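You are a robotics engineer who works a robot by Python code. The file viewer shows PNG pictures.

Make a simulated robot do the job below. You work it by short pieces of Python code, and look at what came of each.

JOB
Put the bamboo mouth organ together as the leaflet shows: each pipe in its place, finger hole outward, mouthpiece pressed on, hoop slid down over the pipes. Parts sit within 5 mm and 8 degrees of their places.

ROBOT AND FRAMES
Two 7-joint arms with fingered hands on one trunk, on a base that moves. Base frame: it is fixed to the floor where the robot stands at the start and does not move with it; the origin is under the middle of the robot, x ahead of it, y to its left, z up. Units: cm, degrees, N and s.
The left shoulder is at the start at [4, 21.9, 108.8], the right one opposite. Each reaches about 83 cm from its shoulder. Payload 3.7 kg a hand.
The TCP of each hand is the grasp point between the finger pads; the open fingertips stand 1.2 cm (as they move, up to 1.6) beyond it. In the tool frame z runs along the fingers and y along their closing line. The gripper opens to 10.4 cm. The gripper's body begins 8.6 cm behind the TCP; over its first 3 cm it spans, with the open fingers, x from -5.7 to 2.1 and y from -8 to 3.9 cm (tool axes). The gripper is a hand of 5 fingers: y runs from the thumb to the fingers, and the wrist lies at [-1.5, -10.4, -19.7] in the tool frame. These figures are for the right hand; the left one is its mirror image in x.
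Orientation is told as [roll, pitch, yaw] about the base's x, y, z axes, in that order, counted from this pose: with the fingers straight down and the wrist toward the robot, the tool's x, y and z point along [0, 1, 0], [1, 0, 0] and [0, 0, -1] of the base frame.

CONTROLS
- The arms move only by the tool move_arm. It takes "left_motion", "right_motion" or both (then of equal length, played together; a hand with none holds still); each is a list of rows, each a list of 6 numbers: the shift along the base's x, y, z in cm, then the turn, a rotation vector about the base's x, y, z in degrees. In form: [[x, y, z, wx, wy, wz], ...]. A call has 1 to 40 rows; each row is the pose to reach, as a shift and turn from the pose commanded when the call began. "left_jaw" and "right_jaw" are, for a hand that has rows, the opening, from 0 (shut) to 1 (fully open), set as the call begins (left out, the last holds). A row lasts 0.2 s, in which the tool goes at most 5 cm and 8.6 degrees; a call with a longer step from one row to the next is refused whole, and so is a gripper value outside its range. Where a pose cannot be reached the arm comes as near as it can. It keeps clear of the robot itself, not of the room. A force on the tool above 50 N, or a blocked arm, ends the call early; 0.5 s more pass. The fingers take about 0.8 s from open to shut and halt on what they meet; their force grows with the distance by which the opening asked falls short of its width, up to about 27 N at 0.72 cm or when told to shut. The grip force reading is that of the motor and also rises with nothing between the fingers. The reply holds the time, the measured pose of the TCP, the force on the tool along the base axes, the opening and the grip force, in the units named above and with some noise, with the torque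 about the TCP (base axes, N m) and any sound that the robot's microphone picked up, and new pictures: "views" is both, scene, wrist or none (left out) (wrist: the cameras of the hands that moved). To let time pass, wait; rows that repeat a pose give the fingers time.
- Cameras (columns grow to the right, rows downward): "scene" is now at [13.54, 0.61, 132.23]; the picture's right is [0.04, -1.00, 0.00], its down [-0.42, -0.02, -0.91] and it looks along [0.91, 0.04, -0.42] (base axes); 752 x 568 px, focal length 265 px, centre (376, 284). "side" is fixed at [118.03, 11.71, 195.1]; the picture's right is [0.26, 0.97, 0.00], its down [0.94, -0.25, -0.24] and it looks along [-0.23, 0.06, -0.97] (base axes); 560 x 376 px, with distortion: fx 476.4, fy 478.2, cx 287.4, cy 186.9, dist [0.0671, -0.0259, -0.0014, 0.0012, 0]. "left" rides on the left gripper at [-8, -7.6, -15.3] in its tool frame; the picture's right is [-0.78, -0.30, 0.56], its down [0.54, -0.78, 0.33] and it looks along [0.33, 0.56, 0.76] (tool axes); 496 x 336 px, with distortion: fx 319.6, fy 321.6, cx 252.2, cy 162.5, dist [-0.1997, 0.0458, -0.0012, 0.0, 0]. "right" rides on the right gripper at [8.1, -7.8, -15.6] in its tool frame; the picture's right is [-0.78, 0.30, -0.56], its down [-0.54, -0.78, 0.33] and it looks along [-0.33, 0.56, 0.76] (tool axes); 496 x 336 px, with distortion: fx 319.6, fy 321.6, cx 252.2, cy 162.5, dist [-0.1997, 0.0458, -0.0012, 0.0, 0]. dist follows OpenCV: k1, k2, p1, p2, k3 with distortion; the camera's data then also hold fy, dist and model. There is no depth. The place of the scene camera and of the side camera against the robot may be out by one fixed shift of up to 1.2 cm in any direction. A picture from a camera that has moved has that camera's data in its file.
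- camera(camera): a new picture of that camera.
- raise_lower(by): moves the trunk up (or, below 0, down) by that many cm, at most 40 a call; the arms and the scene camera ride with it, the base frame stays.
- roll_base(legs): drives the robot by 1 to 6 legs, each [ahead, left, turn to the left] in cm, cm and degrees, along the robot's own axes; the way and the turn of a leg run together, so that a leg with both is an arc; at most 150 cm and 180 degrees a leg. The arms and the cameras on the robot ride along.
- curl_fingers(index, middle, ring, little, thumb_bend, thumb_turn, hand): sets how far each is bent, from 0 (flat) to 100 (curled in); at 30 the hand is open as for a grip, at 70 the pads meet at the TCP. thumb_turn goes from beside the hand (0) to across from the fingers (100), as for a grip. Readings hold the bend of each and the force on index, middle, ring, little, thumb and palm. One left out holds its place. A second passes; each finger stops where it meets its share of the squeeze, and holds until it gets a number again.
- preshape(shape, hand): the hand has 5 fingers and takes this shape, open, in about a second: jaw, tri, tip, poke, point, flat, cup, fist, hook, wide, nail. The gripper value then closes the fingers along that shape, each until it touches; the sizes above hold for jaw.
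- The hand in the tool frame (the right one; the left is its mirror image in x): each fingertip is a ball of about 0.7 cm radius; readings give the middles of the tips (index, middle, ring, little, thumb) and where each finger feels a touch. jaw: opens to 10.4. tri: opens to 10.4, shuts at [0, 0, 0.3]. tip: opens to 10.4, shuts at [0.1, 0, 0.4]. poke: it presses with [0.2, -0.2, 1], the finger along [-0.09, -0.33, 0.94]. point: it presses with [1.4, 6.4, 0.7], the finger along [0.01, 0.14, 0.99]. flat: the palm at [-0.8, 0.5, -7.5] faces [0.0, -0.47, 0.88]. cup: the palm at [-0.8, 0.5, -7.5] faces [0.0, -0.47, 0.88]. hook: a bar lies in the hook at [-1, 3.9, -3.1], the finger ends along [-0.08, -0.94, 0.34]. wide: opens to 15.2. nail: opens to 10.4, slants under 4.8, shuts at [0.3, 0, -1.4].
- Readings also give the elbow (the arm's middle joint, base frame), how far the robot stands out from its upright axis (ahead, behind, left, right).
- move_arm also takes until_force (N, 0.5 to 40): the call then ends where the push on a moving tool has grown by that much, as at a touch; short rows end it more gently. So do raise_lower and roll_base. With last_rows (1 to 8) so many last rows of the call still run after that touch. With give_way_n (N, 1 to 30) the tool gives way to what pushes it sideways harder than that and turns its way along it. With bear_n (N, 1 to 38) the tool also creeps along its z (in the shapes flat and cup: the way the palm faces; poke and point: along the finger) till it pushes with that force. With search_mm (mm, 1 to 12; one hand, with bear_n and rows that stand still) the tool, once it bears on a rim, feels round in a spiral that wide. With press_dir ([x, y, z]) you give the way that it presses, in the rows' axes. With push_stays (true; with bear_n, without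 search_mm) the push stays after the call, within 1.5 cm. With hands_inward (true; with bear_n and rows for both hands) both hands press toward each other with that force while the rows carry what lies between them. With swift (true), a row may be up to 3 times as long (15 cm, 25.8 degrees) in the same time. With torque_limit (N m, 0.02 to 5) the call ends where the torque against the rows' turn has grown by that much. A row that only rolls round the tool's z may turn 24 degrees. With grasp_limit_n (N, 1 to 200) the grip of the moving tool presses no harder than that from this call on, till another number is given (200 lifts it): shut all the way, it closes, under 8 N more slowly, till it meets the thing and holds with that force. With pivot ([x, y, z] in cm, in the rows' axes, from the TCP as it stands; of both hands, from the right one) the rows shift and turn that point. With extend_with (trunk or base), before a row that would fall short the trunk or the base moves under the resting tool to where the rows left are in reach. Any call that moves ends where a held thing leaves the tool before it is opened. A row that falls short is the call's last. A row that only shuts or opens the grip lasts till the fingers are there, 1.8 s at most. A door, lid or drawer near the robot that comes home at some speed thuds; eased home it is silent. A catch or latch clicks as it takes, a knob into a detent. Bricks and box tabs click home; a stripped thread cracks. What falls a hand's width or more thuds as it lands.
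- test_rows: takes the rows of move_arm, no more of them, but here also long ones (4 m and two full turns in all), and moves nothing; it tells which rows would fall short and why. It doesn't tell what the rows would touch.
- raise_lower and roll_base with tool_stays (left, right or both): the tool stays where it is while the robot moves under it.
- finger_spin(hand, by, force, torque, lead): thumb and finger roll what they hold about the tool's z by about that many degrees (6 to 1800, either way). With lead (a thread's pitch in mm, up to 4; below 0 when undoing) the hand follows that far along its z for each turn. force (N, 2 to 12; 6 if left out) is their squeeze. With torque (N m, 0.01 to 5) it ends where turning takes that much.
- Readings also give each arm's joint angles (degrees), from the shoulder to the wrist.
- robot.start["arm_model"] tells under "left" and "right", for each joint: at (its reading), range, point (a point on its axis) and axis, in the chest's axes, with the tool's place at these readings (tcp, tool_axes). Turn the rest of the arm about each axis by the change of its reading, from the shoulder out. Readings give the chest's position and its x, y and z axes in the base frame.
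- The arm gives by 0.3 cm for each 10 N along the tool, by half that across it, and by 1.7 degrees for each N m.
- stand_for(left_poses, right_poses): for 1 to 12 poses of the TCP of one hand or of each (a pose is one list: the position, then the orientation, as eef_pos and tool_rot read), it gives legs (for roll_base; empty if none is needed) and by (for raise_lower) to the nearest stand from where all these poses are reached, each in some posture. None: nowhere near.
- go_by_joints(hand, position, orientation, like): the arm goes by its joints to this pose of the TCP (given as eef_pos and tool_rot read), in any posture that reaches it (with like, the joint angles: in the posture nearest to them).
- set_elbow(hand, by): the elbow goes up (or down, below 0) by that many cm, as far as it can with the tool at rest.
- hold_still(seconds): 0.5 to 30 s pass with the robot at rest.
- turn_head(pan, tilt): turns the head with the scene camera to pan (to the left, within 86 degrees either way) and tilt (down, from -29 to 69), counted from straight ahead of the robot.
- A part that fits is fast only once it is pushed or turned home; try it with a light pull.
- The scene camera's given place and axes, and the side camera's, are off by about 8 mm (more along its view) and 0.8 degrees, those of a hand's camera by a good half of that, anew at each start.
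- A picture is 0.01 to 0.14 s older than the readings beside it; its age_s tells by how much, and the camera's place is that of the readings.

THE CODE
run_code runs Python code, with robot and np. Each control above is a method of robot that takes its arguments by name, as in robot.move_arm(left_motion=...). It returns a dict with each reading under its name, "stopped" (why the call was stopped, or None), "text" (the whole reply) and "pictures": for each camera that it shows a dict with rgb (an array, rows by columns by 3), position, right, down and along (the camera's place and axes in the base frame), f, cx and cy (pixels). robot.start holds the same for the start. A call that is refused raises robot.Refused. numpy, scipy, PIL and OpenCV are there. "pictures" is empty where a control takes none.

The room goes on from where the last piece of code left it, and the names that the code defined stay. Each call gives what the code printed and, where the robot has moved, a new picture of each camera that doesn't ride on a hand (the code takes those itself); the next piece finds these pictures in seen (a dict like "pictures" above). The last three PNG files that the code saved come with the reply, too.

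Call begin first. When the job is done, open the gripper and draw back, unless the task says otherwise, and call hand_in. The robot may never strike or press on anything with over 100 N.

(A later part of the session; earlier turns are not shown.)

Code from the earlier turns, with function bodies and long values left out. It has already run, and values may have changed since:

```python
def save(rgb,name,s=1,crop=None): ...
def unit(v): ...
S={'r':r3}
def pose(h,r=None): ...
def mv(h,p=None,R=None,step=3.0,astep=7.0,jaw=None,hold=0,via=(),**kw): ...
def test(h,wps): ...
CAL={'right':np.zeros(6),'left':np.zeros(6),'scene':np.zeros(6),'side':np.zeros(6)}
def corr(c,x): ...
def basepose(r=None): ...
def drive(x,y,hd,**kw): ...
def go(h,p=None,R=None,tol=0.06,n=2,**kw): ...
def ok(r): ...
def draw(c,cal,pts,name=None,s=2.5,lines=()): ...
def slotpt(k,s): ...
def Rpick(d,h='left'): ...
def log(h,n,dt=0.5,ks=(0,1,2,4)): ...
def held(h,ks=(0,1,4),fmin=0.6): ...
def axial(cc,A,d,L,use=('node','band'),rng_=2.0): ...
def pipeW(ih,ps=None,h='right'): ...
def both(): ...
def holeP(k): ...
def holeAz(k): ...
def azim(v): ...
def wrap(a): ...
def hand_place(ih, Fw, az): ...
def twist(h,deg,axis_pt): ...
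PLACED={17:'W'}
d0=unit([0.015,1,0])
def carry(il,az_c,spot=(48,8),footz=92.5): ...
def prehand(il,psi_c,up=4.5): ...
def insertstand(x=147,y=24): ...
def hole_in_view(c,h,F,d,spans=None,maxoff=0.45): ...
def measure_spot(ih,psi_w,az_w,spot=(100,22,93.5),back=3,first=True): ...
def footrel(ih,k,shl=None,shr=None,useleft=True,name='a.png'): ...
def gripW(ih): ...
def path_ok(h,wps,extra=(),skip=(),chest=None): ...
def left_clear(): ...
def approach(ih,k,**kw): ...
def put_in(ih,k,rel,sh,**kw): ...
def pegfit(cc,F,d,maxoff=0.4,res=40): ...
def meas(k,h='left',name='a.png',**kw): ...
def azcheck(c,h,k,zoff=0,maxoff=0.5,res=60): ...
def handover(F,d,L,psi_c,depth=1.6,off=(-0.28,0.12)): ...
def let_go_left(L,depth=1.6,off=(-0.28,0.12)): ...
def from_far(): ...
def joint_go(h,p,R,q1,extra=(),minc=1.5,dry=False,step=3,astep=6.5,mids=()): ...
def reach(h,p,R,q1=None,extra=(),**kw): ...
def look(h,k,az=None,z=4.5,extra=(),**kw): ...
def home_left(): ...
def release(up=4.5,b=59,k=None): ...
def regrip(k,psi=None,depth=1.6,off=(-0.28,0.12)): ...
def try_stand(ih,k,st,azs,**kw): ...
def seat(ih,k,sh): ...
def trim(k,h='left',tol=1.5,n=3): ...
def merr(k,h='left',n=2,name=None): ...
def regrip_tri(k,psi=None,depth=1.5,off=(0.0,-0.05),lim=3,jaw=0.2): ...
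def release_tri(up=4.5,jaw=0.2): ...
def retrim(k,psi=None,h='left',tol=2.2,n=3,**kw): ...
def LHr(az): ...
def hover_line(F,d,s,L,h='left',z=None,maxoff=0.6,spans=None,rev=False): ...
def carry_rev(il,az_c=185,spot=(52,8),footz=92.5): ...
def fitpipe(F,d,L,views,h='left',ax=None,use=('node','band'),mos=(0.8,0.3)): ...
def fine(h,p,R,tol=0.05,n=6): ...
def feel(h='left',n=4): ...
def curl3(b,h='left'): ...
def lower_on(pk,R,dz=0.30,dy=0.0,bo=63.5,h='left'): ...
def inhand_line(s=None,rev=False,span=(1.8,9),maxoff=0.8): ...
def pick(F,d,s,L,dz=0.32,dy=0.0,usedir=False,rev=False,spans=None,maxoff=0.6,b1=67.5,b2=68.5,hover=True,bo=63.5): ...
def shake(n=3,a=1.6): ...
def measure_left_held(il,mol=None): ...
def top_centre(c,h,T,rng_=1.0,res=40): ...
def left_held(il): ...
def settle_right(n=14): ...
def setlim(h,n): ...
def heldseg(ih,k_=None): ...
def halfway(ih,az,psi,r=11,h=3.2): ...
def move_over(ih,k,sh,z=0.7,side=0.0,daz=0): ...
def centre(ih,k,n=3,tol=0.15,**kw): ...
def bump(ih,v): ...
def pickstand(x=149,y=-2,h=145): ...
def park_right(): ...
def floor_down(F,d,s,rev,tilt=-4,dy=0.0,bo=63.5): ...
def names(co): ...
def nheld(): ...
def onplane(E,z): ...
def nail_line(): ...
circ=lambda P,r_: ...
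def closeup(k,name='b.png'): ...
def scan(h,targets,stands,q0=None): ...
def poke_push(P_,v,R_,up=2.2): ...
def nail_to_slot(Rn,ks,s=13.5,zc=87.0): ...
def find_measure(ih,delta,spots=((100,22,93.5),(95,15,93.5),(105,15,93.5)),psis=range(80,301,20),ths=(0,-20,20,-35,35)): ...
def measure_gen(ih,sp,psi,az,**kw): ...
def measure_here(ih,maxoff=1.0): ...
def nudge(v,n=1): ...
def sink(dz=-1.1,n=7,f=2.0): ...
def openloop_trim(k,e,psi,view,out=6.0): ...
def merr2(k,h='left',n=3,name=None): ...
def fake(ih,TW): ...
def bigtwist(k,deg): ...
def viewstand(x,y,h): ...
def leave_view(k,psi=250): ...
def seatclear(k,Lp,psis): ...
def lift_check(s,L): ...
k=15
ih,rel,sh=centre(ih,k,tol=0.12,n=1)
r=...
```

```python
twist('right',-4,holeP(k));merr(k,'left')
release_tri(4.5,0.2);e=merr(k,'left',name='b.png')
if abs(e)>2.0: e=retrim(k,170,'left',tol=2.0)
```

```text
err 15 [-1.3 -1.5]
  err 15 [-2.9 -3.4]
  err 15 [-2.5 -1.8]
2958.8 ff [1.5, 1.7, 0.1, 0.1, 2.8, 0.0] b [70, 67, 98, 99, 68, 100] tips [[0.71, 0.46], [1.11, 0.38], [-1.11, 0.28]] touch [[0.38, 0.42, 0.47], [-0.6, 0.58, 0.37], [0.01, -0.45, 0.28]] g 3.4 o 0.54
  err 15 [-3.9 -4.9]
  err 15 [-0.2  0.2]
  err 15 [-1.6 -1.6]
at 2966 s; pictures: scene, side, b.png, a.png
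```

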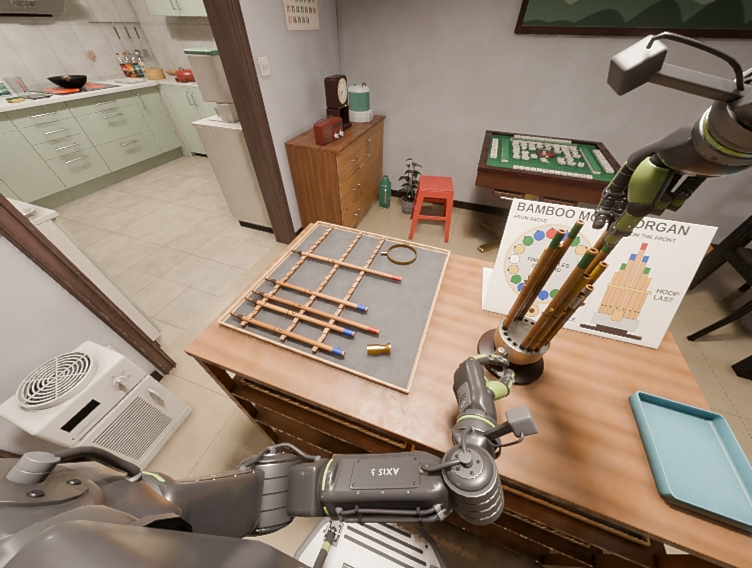

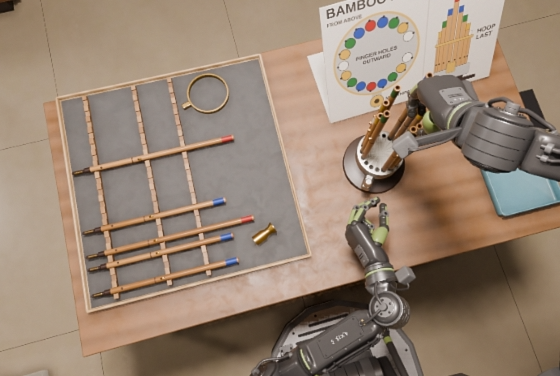

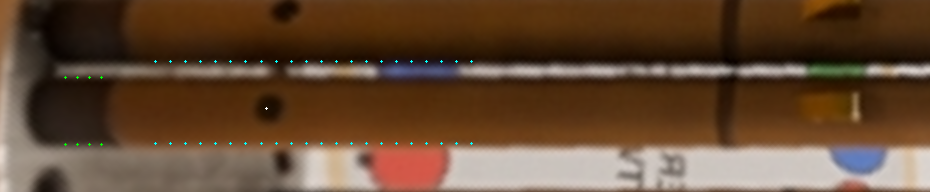

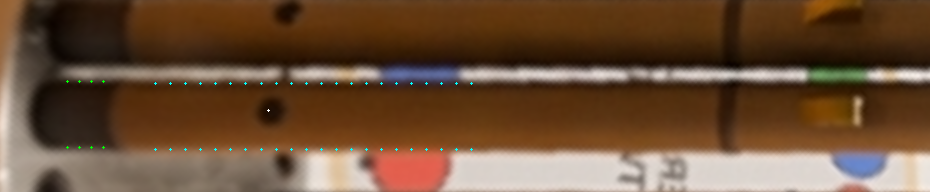

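```python
park_right()
x=look('left',15,300,z=3.5,els=(24,32),dists=(34,),rolls=range(180,241,20),uvs=((160,170),))
left_clear();home_left();pickstand(149.7,-2,145);setlim('left',5)
L=33.3;curl3(64)
ok(go('left',slotpt(11,14.4)+[0,0,3.5],Rpick(d0),via=[(slotpt(11,14.4)+[2,0,10],Rpick(d0))],tol=0.1))
def hover2(ks,s,L,span,dx=0.2):
    F_,d_,E,c=hover_line(slotpt(ks,0)+[dx,0,0],d0,s,L,spans=[span],maxoff=0.7)
    cc=corr(c,CAL['left']);o=axial(cc,F_,d_,L,use=('node',),rng_=1.0) if s<15 else (0,0,0)
    Pm=F_+(span[0]+2)*d_;Fo=Pm-(span[0]+2)*d0;print('offset',Fo-slotpt(ks,0),'node',o[0],o[2])
    draw(c,CAL['left'],[Fo+s_*d0 for s_ in (0,4.3,6.9,14.3,16,L-3.05,L)],'a.png',1.8,lines=[[slotpt(k_,s_) for s_ in range(0,40,2)] for k_ in (ks,)])
    return Fo
F11=hover2(11,14.4,L,(17,28))
```

```text
path clearance 5.3 margin 18
path clearance 3.6 margin 12
look left 15 300 24 34 (160, 170) 200 [5.1, 9.0, -35.0, 132.9, 18.5, -72.9, 151.0]
path clearance 8.1 margin 2
[149.49  -1.7  144.7 ]
hover: lateral [0.2  0.15] w [0.64 0.64] axial 0.28 {'band': 0.28} dir [0.02 1.   0.  ]
offset [-0.    0.28  0.  ] node -0.3299999999999994 {'node': -0.33}
at 2993 s; pictures: scene, side, a.png
```

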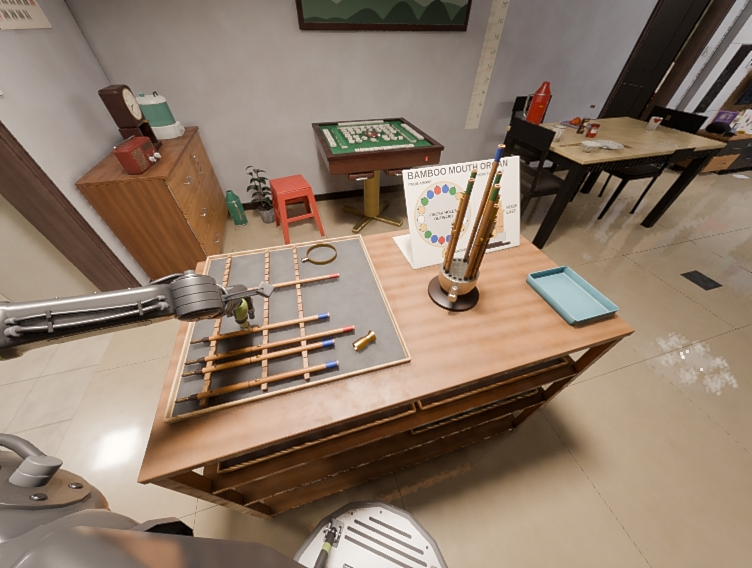

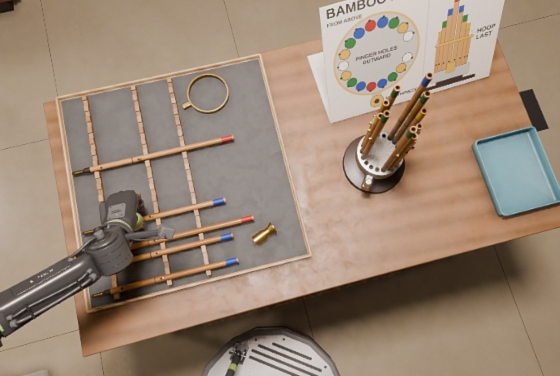

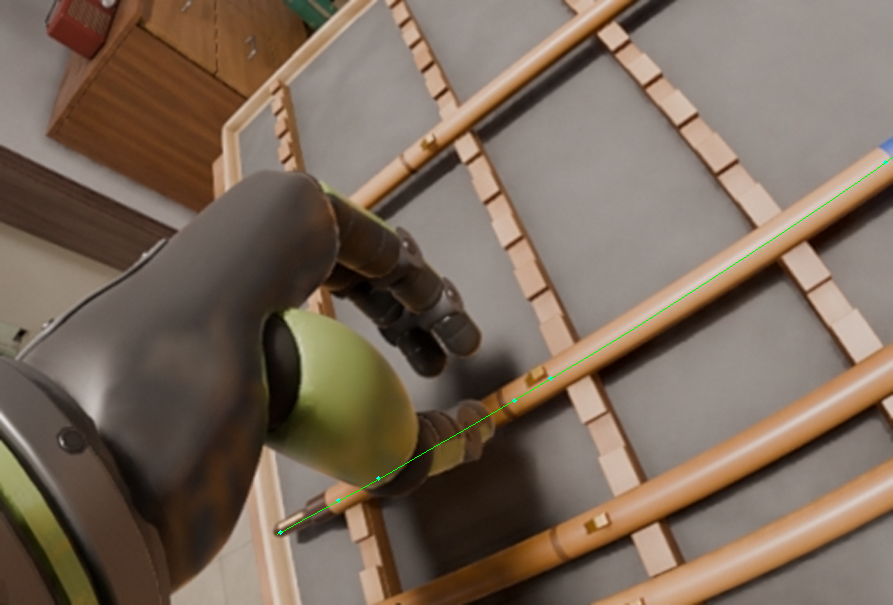

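```python
F11=F11+[0,-0.28,0]
il=pick(F11,d0,14.3,L,hover=False,dz=0.32,b2=68.8)
shake(2)
assert held('left',fmin=0.9)
carry(il,62,footz=91);psi_c=84
F,d=prehand(il,psi_c)
```

```text
at [ 0.02 -0.01 -0.03] [0.0, 0.0, 0.0, 0.1, 0.1, 0.0]
  t 3001.2 z 84.5 Fz 0.17 ff [1.5 1.6 3.4] tipz [0.42 0.4  0.23] touchz [0.4  0.35 0.39] dz [-0.02 -0.05  0.16] y [ 0.63  0.57 -0.66] b [67.0, 66.0, 67.0]
  t 3003.8 z 84.51 Fz 2.57 ff [2.5 1.9 4.7] tipz [0.47 0.4  0.36] touchz [0.55 0.39 0.37] dz [ 0.08 -0.02  0.01] y [ 0.48  0.61 -0.7 ] b [66.0, 66.0, 69.0]
  t 3006.1 z 84.92 Fz -0.12 ff [2.2 1.9 4.2] tipz [0.47 0.44 0.36] touchz [0.51 0.46 0.4 ] dz [0.04 0.02 0.04] y [ 0.59  0.6  -0.71] b [66.0, 66.0, 69.0]
offset at grip 0.33 along [-0.    0.89 -0.45] slope -0.9 deg w [0.65 0.63]
None
  t 3010.1 z 85.25 Fz -0.15 ff [2.4 1.8 4.2] tipz [0.47 0.38 0.36] touchz [0.48 0.42 0.36] dz [0.01 0.04 0.01] y [ 0.61  0.51 -0.7 ] b [66.0, 66.0, 69.0]
offset at grip 0.11 along [-0.    0.89 -0.46] slope -0.1 deg w [0.64 0.62]
  t 3022.0 z 105.25 Fz -0.22 ff [2.4 1.7 4.2] tipz [0.47 0.38 0.36] touchz [0.46 0.43 0.43] dz [-0.01  0.05  0.07] y [ 0.59  0.51 -0.7 ] b [66.0, 67.0, 69.0]
[109.57, -22.86, 100.21] [35.1, 37.3, -32.2, 86.0, 131.0, -58.5, 11.9]
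top seen [0.02 0.61 0.  ] score 1.24 ax {'band': 0.15} in left tool [-19.14   0.44   0.67]
at 3028 s; pictures: scene, side, a.png
```

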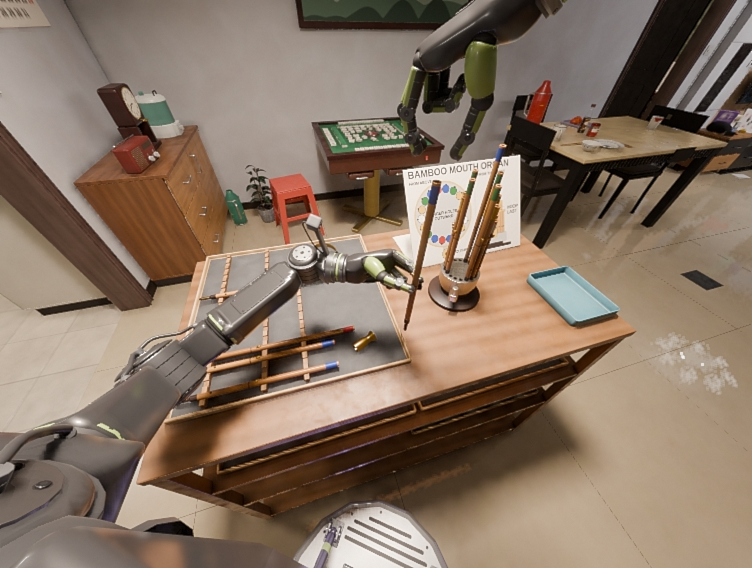

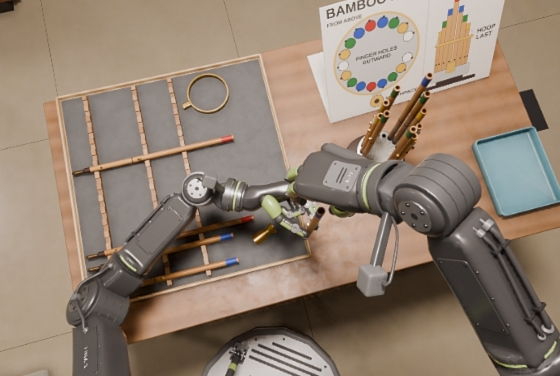

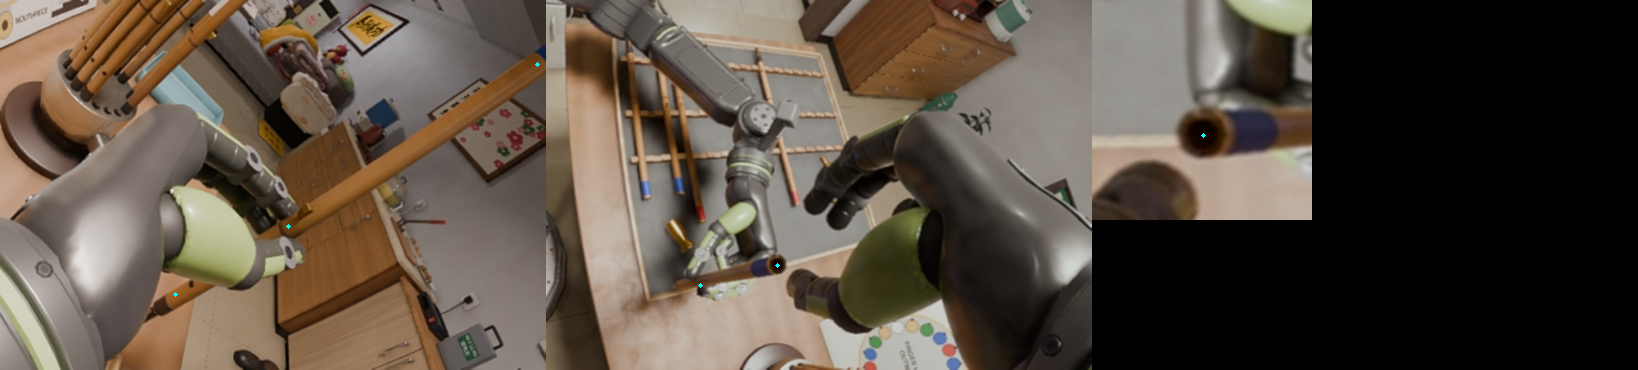

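```python
ih=handover(F,d,L,psi_c)
insertstand(147,24)
ih=measure_spot(ih,270,238,spot=(100,22,92))
k=6;ih['ureal']=ih['u'].copy();seatclear(6,33.3,range(140,215,10))
```

```text
3040.1 ff [2.2, 2.5, 0.0, 0.0, 3.7, 0.0] b [65, 67, 100, 100, 68, 100] tips [[1.2, 0.48], [1.09, 0.43], [-0.88, 0.21]] touch [[0.17, 0.74, 0.47], [-0.63, 0.82, 0.36], [-0.24, -0.27, 0.23]] g 4.3 o 0.68
3042.2 ff [2.2, 2.4, 0.0, 0.1, 3.7, 0.1] b [65, 67, 100, 100, 68, 100] tips [[1.2, 0.48], [1.09, 0.43], [-0.88, 0.21]] touch [[0.18, 0.84, 0.47], [-0.74, 0.76, 0.43], [-0.25, -0.33, 0.22]] g 4.6 o 0.68
3046.3 ff [1.7, 2.3, 0.0, 0.1, 3.6, 0.0] b [66, 67, 100, 100, 69, 100] tips [[1.1, 0.41], [0.92, 0.52], [-1.04, 0.47]] touch [[0.23, 0.7, 0.41], [-0.65, 0.59, 0.52], [-0.21, -0.53, 0.38]] g 3.4 o 0.7
[ 146.77   24.75 -179.9 ]
3051.6 ff [1.7, 2.3, 0.0, 0.0, 3.4, 0.0] b [66, 67, 100, 100, 69, 100] tips [[1.1, 0.41], [0.92, 0.52], [-1.05, 0.44]] touch [[0.23, 0.72, 0.41], [-0.66, 0.59, 0.54], [-0.19, -0.48, 0.34]] g 3.3 o 0.69
path clearance 3.9 margin 30
F [-0.31 -0.01 32.18] d [  -0.2    0.4 -100. ] tl [-0.04  0.16 -0.03] res [-0.2  0.3 -0.  -0.   0.5 -0.3 -0.6  0.3 -2.6 -1. ] LM [(14.3, -0.03), (4.3, 0.03), (14.3, 0.07), (4.3, -0.1)]
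F [-0.24 -0.07 32.19] d [  -0.4    0.5 -100. ] tl [-0.01 -0.01 -0.02] res [-0.6  0.5 -0.2  0.   0.1  0.  -0.3  0.1 -2.7 -0.8] LM [(14.3, 0.0), (4.3, 0.0), (14.3, 0.03), (4.3, -0.03)]
hole az 252.4 th 0 s 6.92 c 0.86 delta -17.2
140 0.4; 150 0.5; 160 0.6; 170 0.8; 180 0.9; 190 1.1; 200 0.7; 210 0.3;
at 3062 s; pictures: scene, side, a.png
```

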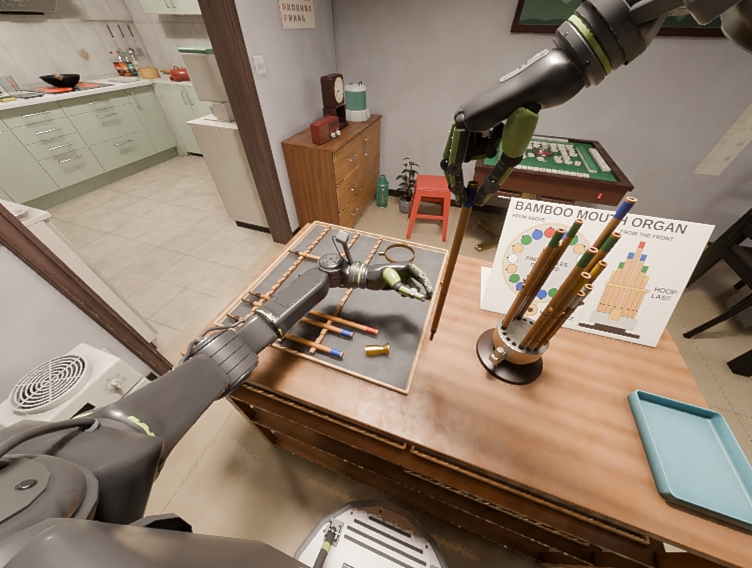

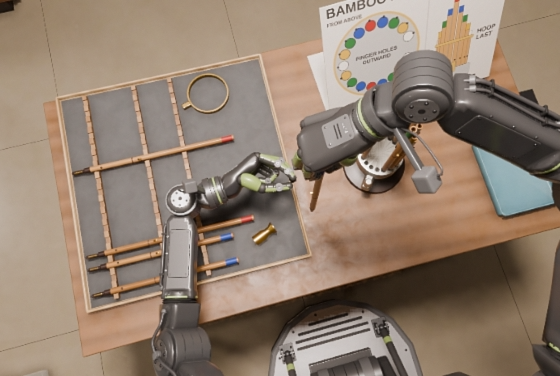

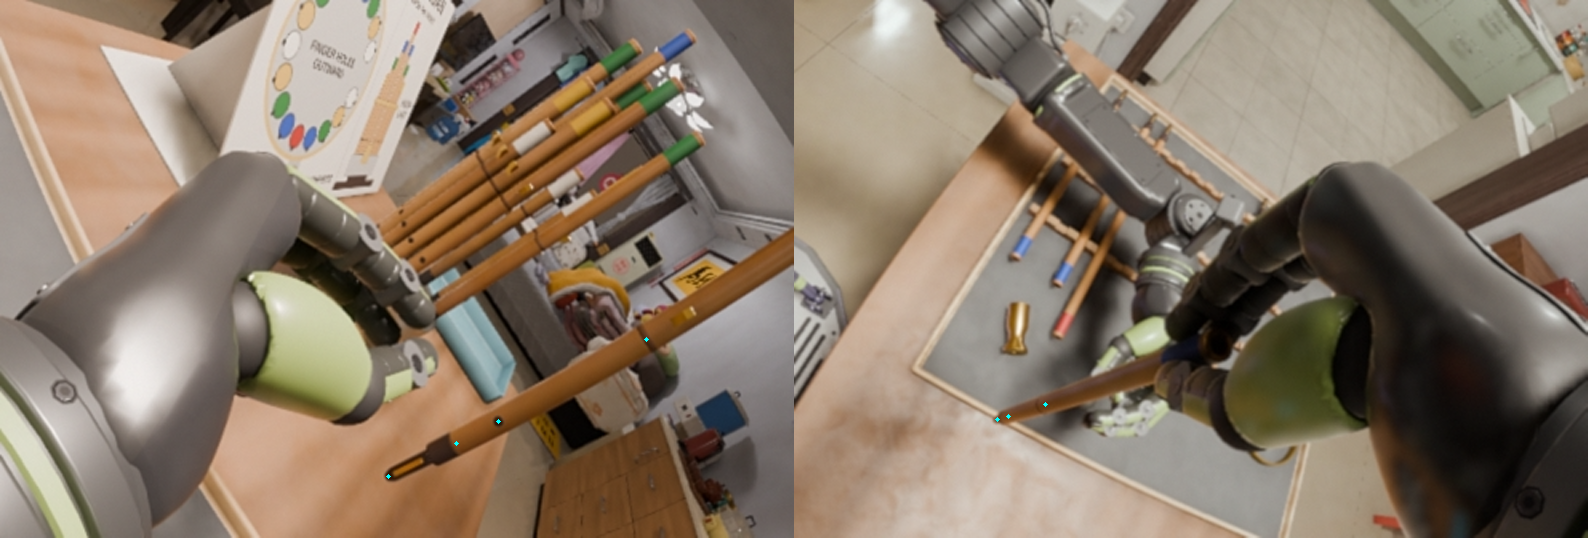

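```python
for st in ((147.8,26,166),(148,24,160),(148,20,157),(148,16,155),(148.2,20,152)):
    try_stand(ih,k,st,(214,220,226),els=(32,40,48),dists=(24,28),rolls=range(160,221,20),uvs=((160,170),(100,160),(60,150)),minc=2.0)
```

```text
(147.8, 26, 166) right [(np.float64(0.0), 32, 57), (np.float64(2.8), 19, 26)]
    214 []
    220 [(48, 24, (100, 160), 160, 6, 2.2)]
    226 [(40, 24, (100, 160), 160, 9, 2.3), (48, 24, (60, 150), 160, 8, 3.6), (48, 24, (60, 150), 180, 13, 3.1)]
(148, 24, 160) right [(np.float64(0.0), 24, 46), (np.float64(5.2), 16, 26)]
    214 []
    220 [(48, 24, (100, 160), 160, 12, 2.2), (48, 24, (60, 150), 180, 9, 3.5), (48, 28, (160, 170), 180, 14, 3.5)]
    226 [(40, 24, (100, 160), 160, 14, 2.3), (40, 24, (60, 150), 160, 7, 3.7), (40, 24, (60, 150), 180, 12, 3.0)]
(148, 20, 157) right [(np.float64(0.0), 22, 40), (np.float64(5.5), 3, 5)]
    214 []
    220 [(48, 24, (100, 160), 160, 13, 2.2), (48, 24, (60, 150), 160, 6, 4.0), (48, 28, (160, 170), 180, 14, 3.5)]
    226 [(40, 24, (100, 160), 160, 15, 2.3), (40, 24, (60, 150), 160, 8, 3.7), (40, 24, (60, 150), 180, 13, 3.0)]
(148, 16, 155) right [(np.float64(0.0), 20, 32), (np.float64(6.6), 2, 4)]
    214 []
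    220 [(48, 24, (100, 160), 160, 12, 2.2)]
    226 [(40, 24, (100, 160), 160, 15, 2.3), (40, 24, (60, 150), 160, 8, 3.7), (40, 24, (60, 150), 180, 8, 3.0)]
(148.2, 20, 152) right [(np.float64(0.0), 9, 22), (np.float64(8.4), 12, 26)]
    214 [(48, 24, (100, 160), 160, 10, 2.7), (48, 24, (100, 160), 180, 7, 2.1), (48, 28, (160, 170), 160, 15, 2.3)]
    220 [(40, 24, (100, 160), 160, 11, 2.5), (48, 24, (100, 160), 160, 16, 2.2), (48, 24, (60, 150), 160, 9, 4.0)]
    226 [(32, 24, (60, 150), 160, 6, 3.3), (40, 24, (100, 160), 160, 18, 2.3), (32, 24, (60, 150), 180, 11, 3.0)]
at 3062 s; pictures: none, as the robot has not moved
```

```python
left_clear()
p,R=pose('left');ok(go('left',p+[4,-8,3],R,tol=2))
approach(ih,k,r_trav=9,h_trav=2.8,r_end=2.2,h_end=2.0)
drive(147.8,24,162,tool_stays='right');print(basepose(),S['r']['right_joint angles']);log('right',1,ks=(0,1,4))
x=look('left',k,224,z=3.0,extra=heldseg(ih,k),els=(40,44,48),dists=(24,27),rolls=range(160,201,20),uvs=((160,170),(100,160),(60,150)),minc=2.0)
ih,rel,sh=footrel(ih,k)
```

```text
seat clearance {'pipes': 1.2, 'chest': 24.7, 'leaflet': 24.3, 'table': 35.0}
path 3.5 30.682682440559176 every row is in reach
3073.2 ff [1.7, 2.8, 0.0, 0.0, 3.3, 0.0] b [67, 67, 100, 100, 69, 100] tips [[1.1, 0.41], [0.92, 0.52], [-1.04, 0.3]] touch [[0.08, 0.73, 0.38], [-0.79, 0.65, 0.49], [-0.17, -0.46, 0.43]] g 4.1 o 0.65
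[147.55  23.9  161.8 ] [117.2, -4.8, -94.2, 26.9, 104.3, -73.8, 6.7]
3077.4 ff [1.7, 2.8, 0.1, 0.0, 3.1, 0.0] b [67, 67, 100, 100, 69, 100] tips [[1.1, 0.41], [0.92, 0.52], [-1.04, 0.3]] touch [[0.2, 0.66, 0.44], [-0.72, 0.64, 0.5], [-0.15, -0.31, 0.42]] g 3.9 o 0.65
path clearance 2.5 margin 9
look left 6 224 40 24 (100, 160) 160 [80.7, 15.7, -71.0, 32.0, 105.9, -105.8, 98.2]
rel [-2.26  0.55  2.06] moved [0.05 0.25] shl [-0.07 -0.3 ] 2 shr [-0.09 -0.09] 5 peg 0.11 sc 6.2 lean [-0.08 -0.24]
at 3083 s; pictures: scene, side, a.png
```

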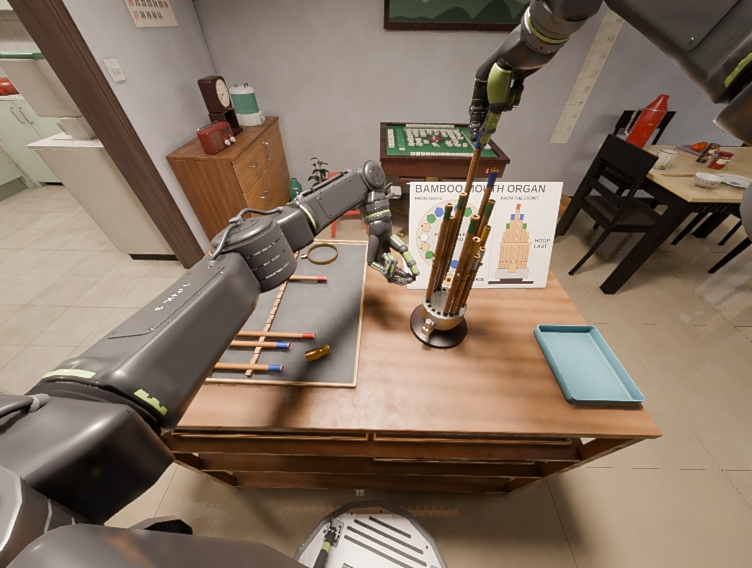

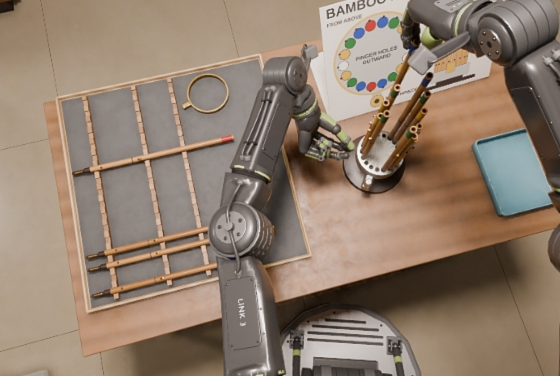

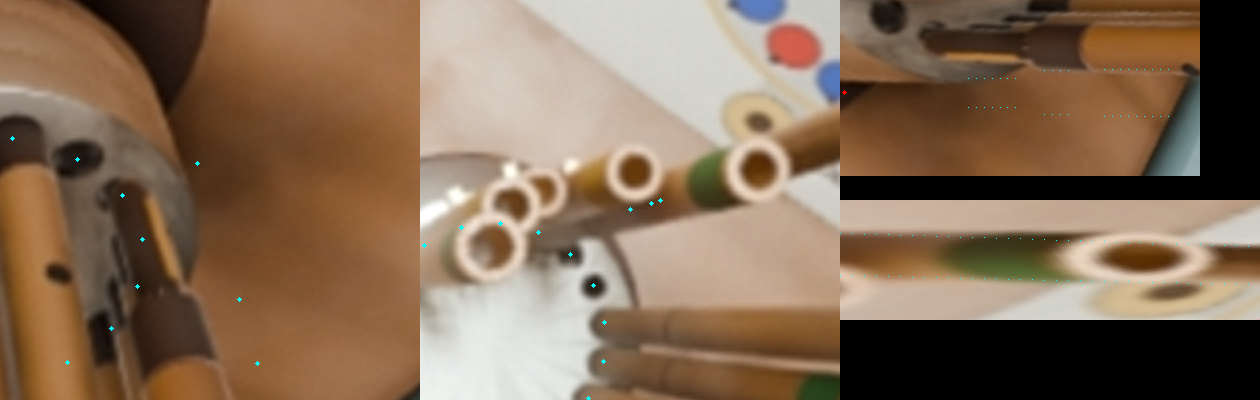

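```python
ih=bump(ih,(1.0,-0.7))
p,R=hand_place(ih,holeP(k)+[-1.0,1.0,1.5],holeAz(k));print(p-pose('right')[0])
r=mv('right',p,R,step=0.4,astep=1.5,hold=1,until_force=2.5);log('right',1,ks=(0,1,4))
ih,rel,sh=footrel(ih,k);ih,rel,sh=footrel(ih,k)
```

```text
[ 1.41  0.66 -0.55]
3085.5 ff [1.8, 2.8, 0.0, 0.1, 3.2, 0.0] b [67, 67, 100, 100, 69, 100] tips [[1.1, 0.41], [0.92, 0.52], [-1.04, 0.3]] touch [[0.1, 0.62, 0.38], [-0.71, 0.58, 0.47], [-0.19, -0.36, 0.43]] g 4.1 o 0.65
rel [-0.5   0.98  1.55] moved [ 0.04 -0.01] shl [-0.1  -0.29] 2 shr [-0.14  0.02] 5 peg -0.03 sc 10.4 lean [-0.18  0.1 ]
rel [-0.65  0.96  1.56] moved [-0.15 -0.02] shl [-0.1  -0.29] 2 shr [-0.15  0.02] 5 peg 0.09 sc 9.8 lean [0.09 0.14]
at 3086 s; pictures: scene, side, a.png
```

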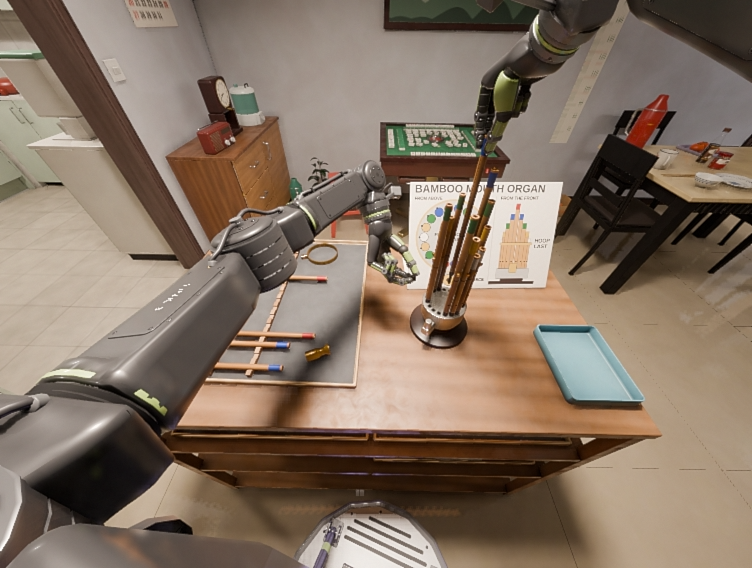

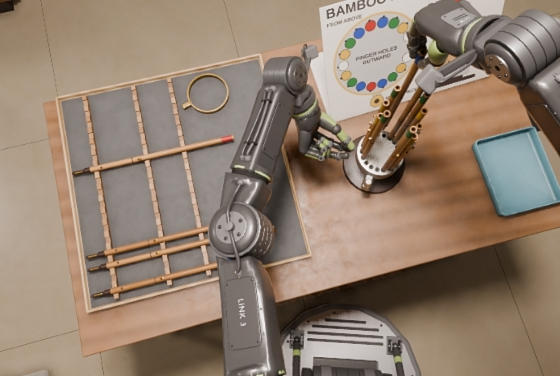

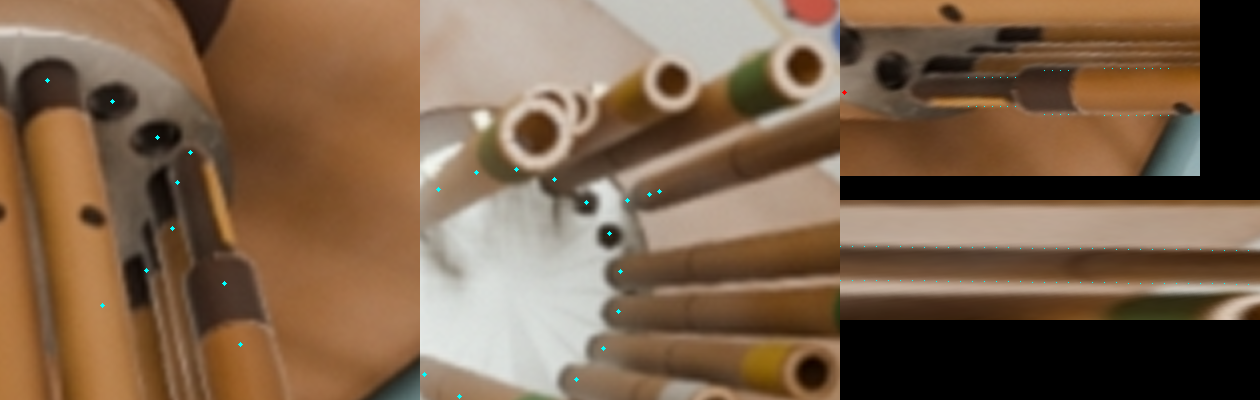

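```python
Fw=holeP(k)+[-1.3,1.2,1.6]
p,R=hand_place(ih,Fw,holeAz(k)+48);print(test('right',[(p,R)])['text'].split('\n')[0])
ok(mv('right',p,R,via=[hand_place(ih,Fw,holeAz(k)),hand_place(ih,Fw,holeAz(k)+24)],step=0.6,astep=3,hold=2))
def hole_now(ih,shl,n=3):
    out=[]
    for i in range(n):
        a,b=both();F,d=pipeW(ih,b['tcp']);fh,E=hole_in_view(a,'left',F+shl,d,spans=[(4.7,6.3),(7.5,11)],maxoff=0.6)
        out.append(b['tcp'][1].T@fh['u']);print('az %.1f th %.0f s %.2f c %.2f delta %.1f'%(fh['az'],fh['th'],fh['s'],fh['c'],wrap(fh['az']-azim(b['tcp'][1][:,1]))),np.round(E['off'],2),np.round(E['w'],2))
    save(E['im'],'a.png',3);return unit(np.mean(out,0))
u_new=hole_now(ih,np.array([0.04,-0.3,0]));log('right',1,ks=(0,1,4))
```

```text
right hand would fall short: row 1 (row 1: the arm is stretched; short by 0.4 cm and 17.0 degrees; no clear posture reaches the last pose from here; it does with the base 10.0 cm ahead and 0.0 to the left; it does with the tool turned by [-7.0, 29.0, 0.0] degrees about the base axes; with extend_with the robot looks for a place from which the rows are in reach)
az 200.6 th -28 s 6.99 c 0.89 delta -19.1 [-0.1  -0.04] [0.59 0.61]
az 200.3 th -28 s 7.03 c 0.88 delta -19.4 [-0.16 -0.1 ] [0.58 0.62]
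az 200.4 th -28 s 7.03 c 0.88 delta -19.3 [-0.17 -0.11] [0.59 0.62]
3092.4 ff [1.7, 2.8, 0.1, 0.0, 3.3, 0.1] b [67, 67, 100, 100, 69, 100] tips [[1.1, 0.41], [0.92, 0.52], [-1.04, 0.3]] touch [[0.08, 0.66, 0.43], [-0.67, 0.62, 0.49], [-0.24, -0.31, 0.42]] g 3.8 o 0.65
at 3092 s; pictures: scene, side, a.png
```

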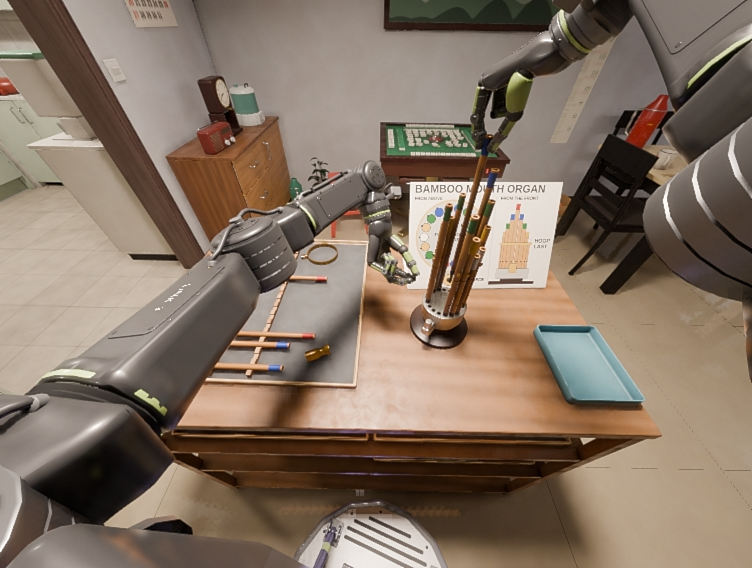

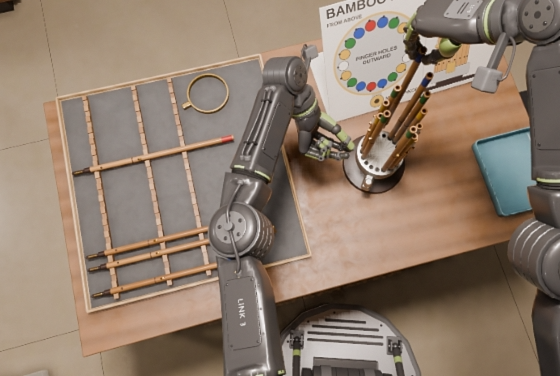

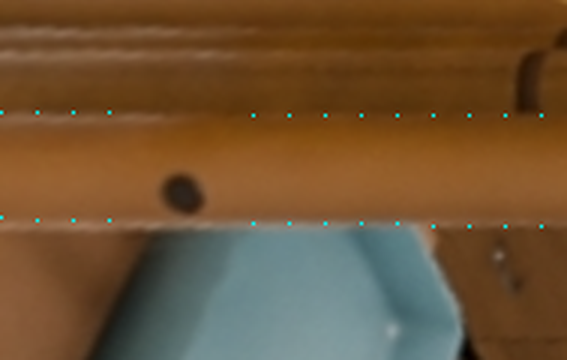

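```python
ih['u']=unit(u_new+ih['u']);ih['ureal']=ih['u'].copy()
print(pipeW(ih)[0]-holeP(k),pipeW(ih)[1])
p,R=hand_place(ih,Fw,holeAz(k)+20);r=mv('right',p,R,step=0.4,astep=2,until_force=2.5,hold=1);print(pipeW(ih)[0]-holeP(k),pipeW(ih)[1],azim(pose('right')[1]@ih['u']))
p,R=hand_place(ih,Fw,holeAz(k));ok(go('right',p,R,step=0.5,astep=3,tol=0.1));print(pipeW(ih)[0]-holeP(k),pipeW(ih)[1],azim(pose('right')[1]@ih['u']))
ih,rel,sh=footrel(ih,k)
move_over(ih,k,sh,z=0.6,side=-0.5)
ih,rel,sh=centre(ih,k,tol=0.12,n=1)
closeup(k)
```

```text
[-1.31  1.09  1.43] [-0.  0.  1.]
[-1.09  1.08  1.57] [0. 0. 1.] 192.3587256647738
[-1.37  0.94  1.61] [-0.  0.  1.] 172.16206743793208
rel [-1.26  0.94  1.6 ] moved [-0.03  0.02] shl [-0.09 -0.32] 2 shr [-0.12 -0.  ] 5 peg 0.03 sc 10.9 lean [0.04 0.09]
rel [0.17 0.08 0.66] moved [ 0.3  -0.02] shl [-0.08 -0.28] 2 shr [-0.05 -0.06] 5 peg -0.20 sc 11.2 lean [-0.55 -0.1 ]
rel [-0.12  0.    0.78] moved [-0.4 -0. ] shl [-0.09 -0.28] 2 shr [-0.19  0.01] 4 peg 0.25 sc 11.5 lean [ 0.16 -0.09]
at 3103 s; pictures: scene, side, a.png, b.png
```

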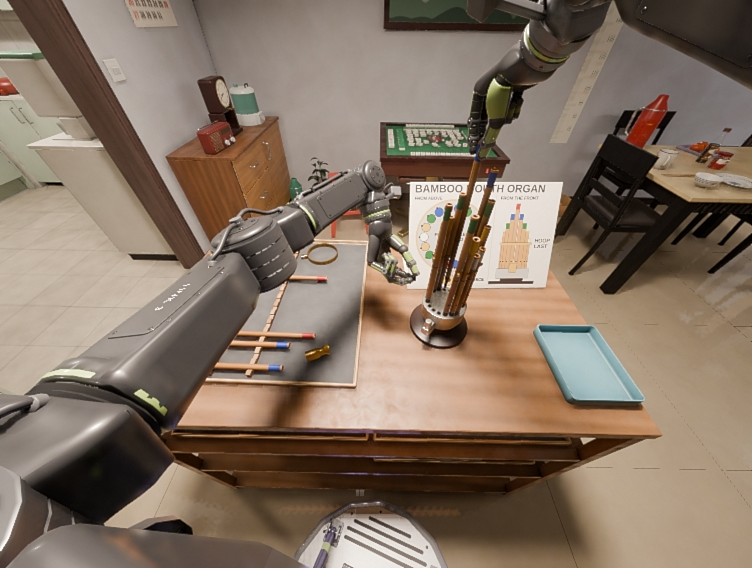

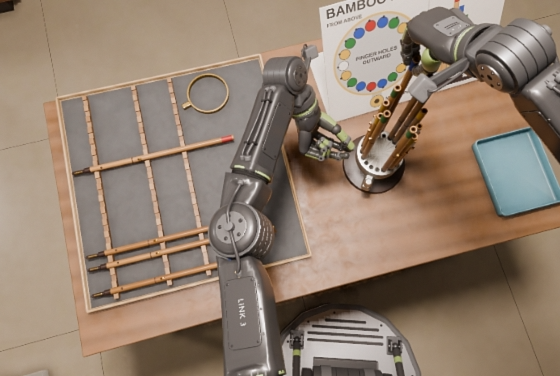

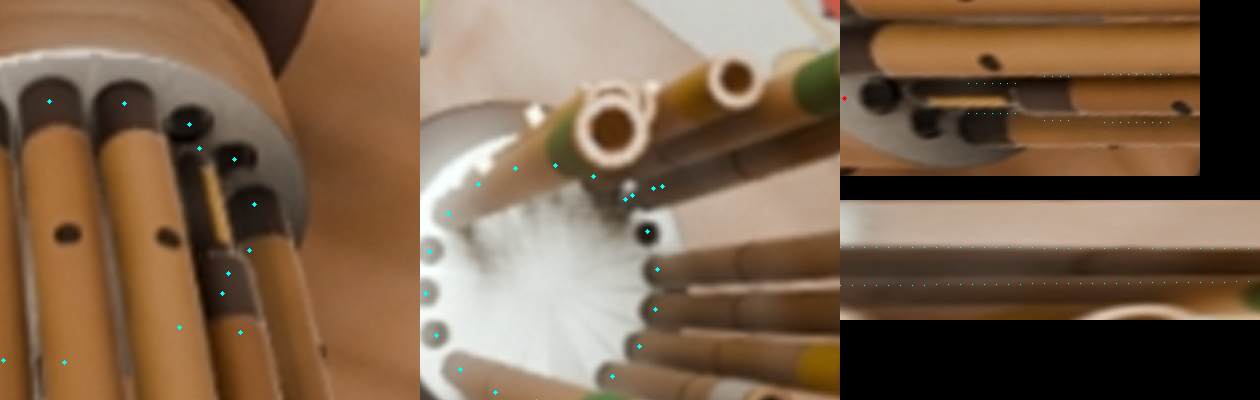

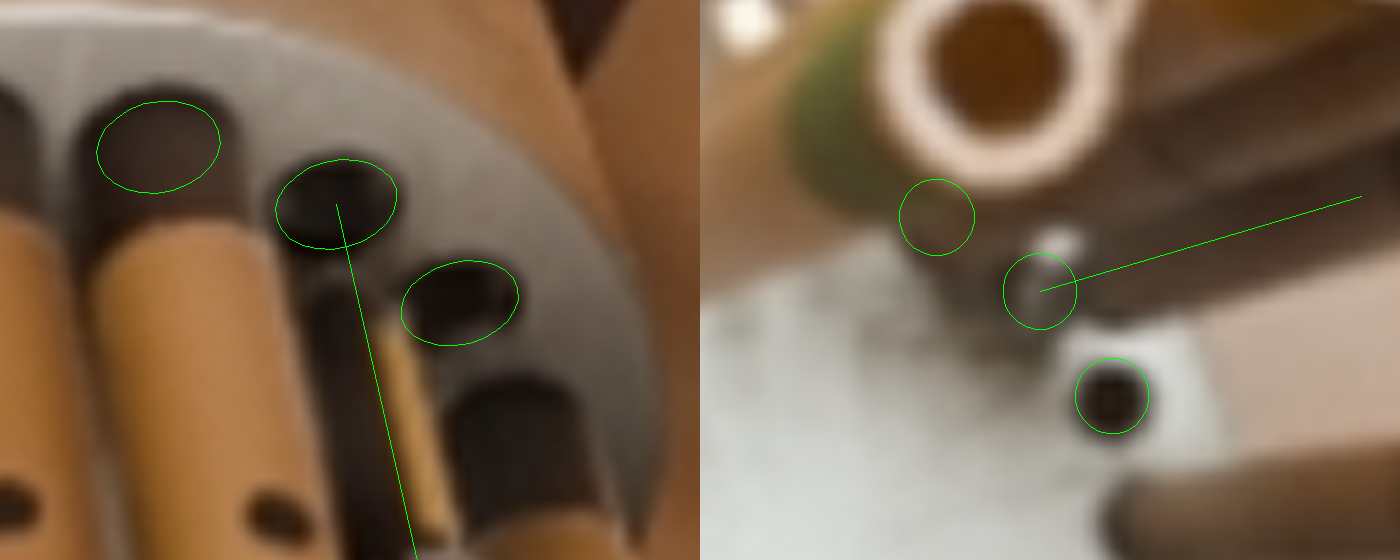

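```python
nudge([-0.14,-0.03,-0.45]);closeup(k)
```

```text
None [-0.4   0.09  0.4 ]
at 3104 s; pictures: scene, side, b.png
```

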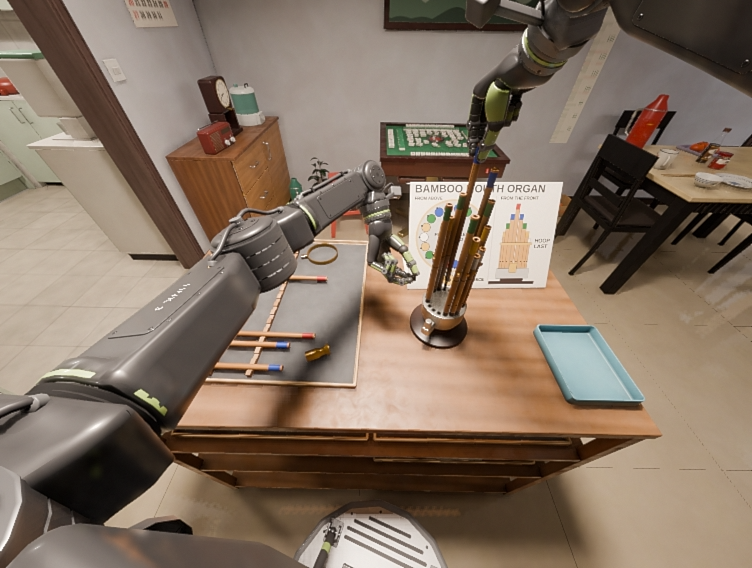

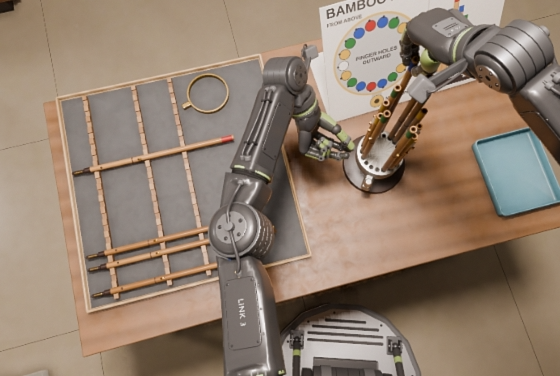

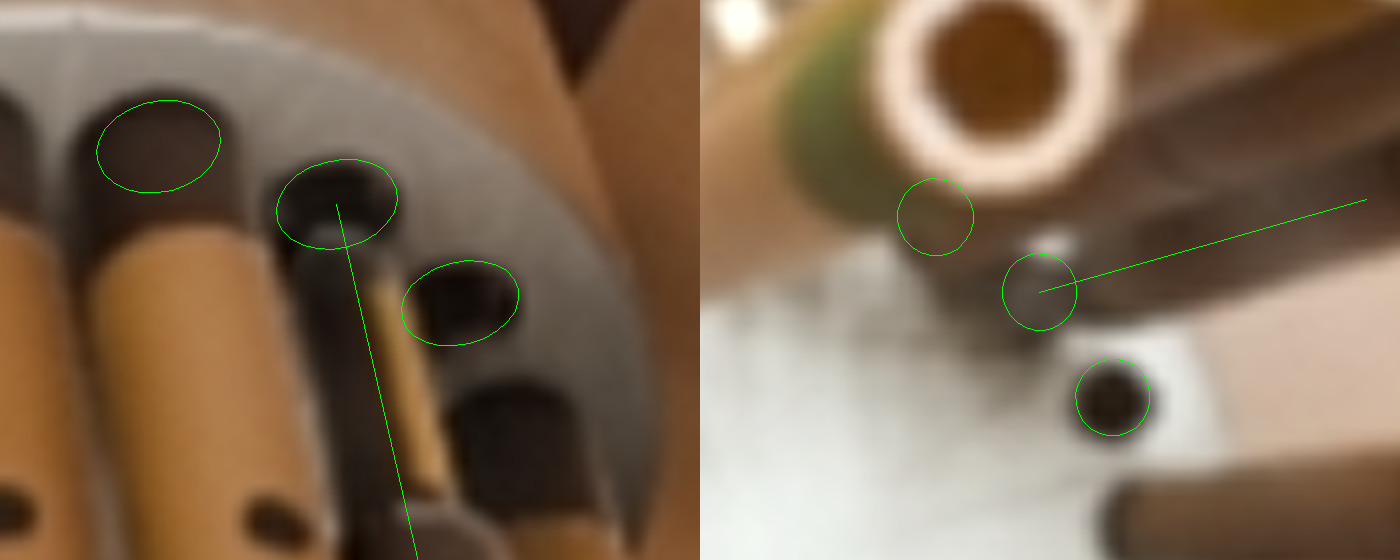

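```python
import inspect
closeup(6)
print(pipeW(ih)[0]-holeP(6))
```

```text
[-0.34  0.06  0.4 ]
at 3105 s; pictures: scene, side, b.png
```

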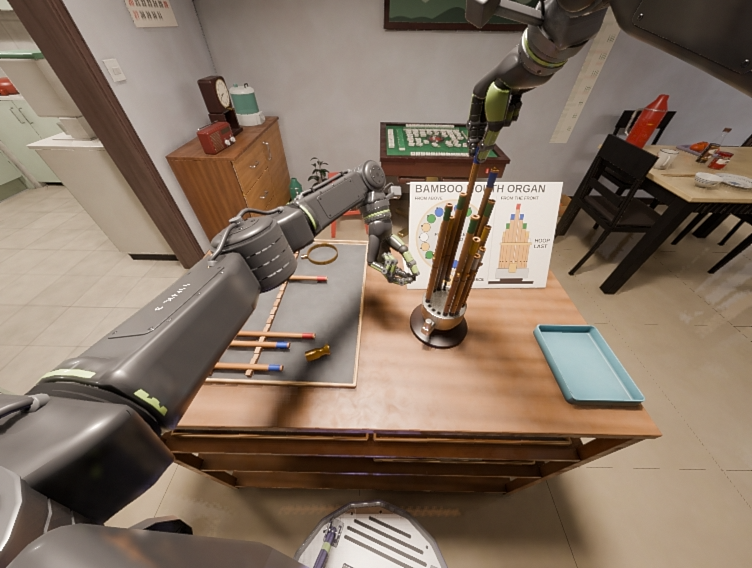

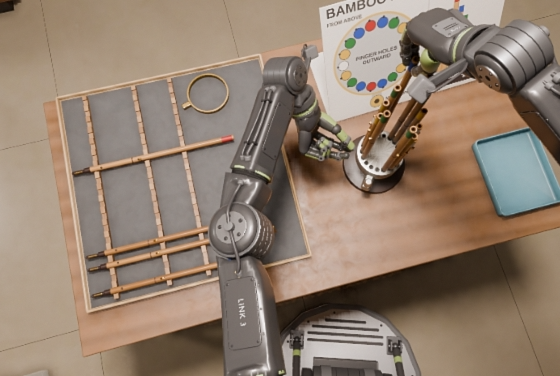

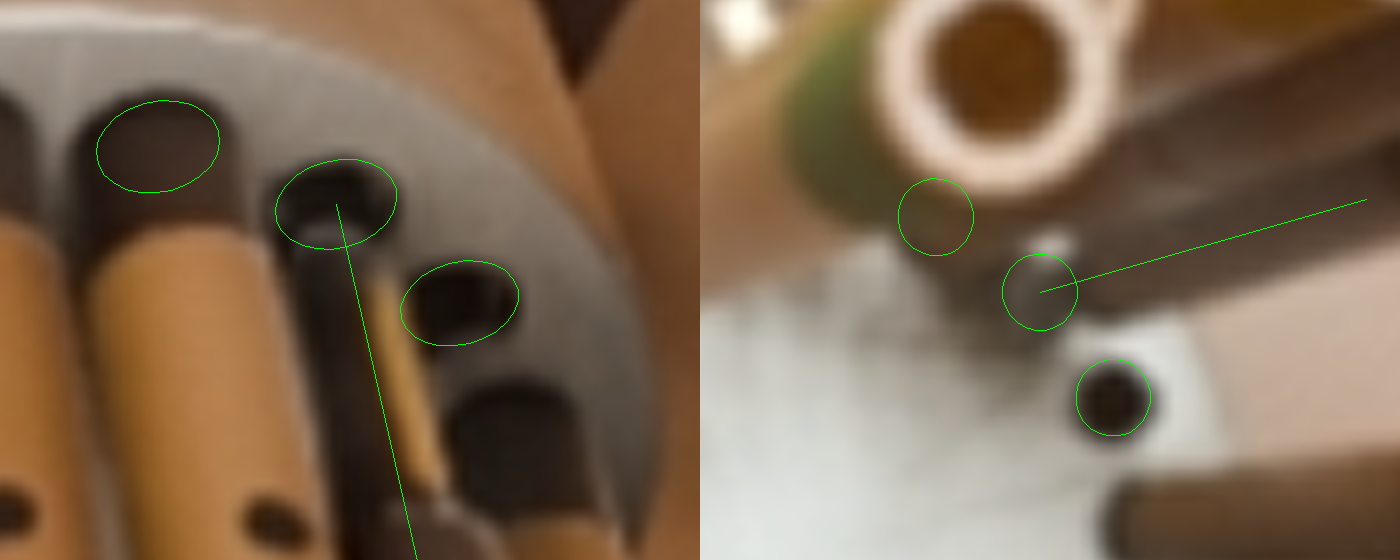

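```python
r=sink(-1.3,9)
closeup(6)
```

```text
None [-0.39  0.11 -1.01] [1.7, 2.7, 0.0, 0.1, 3.2, 0.0]
at 3108 s; pictures: scene, side, b.png
```

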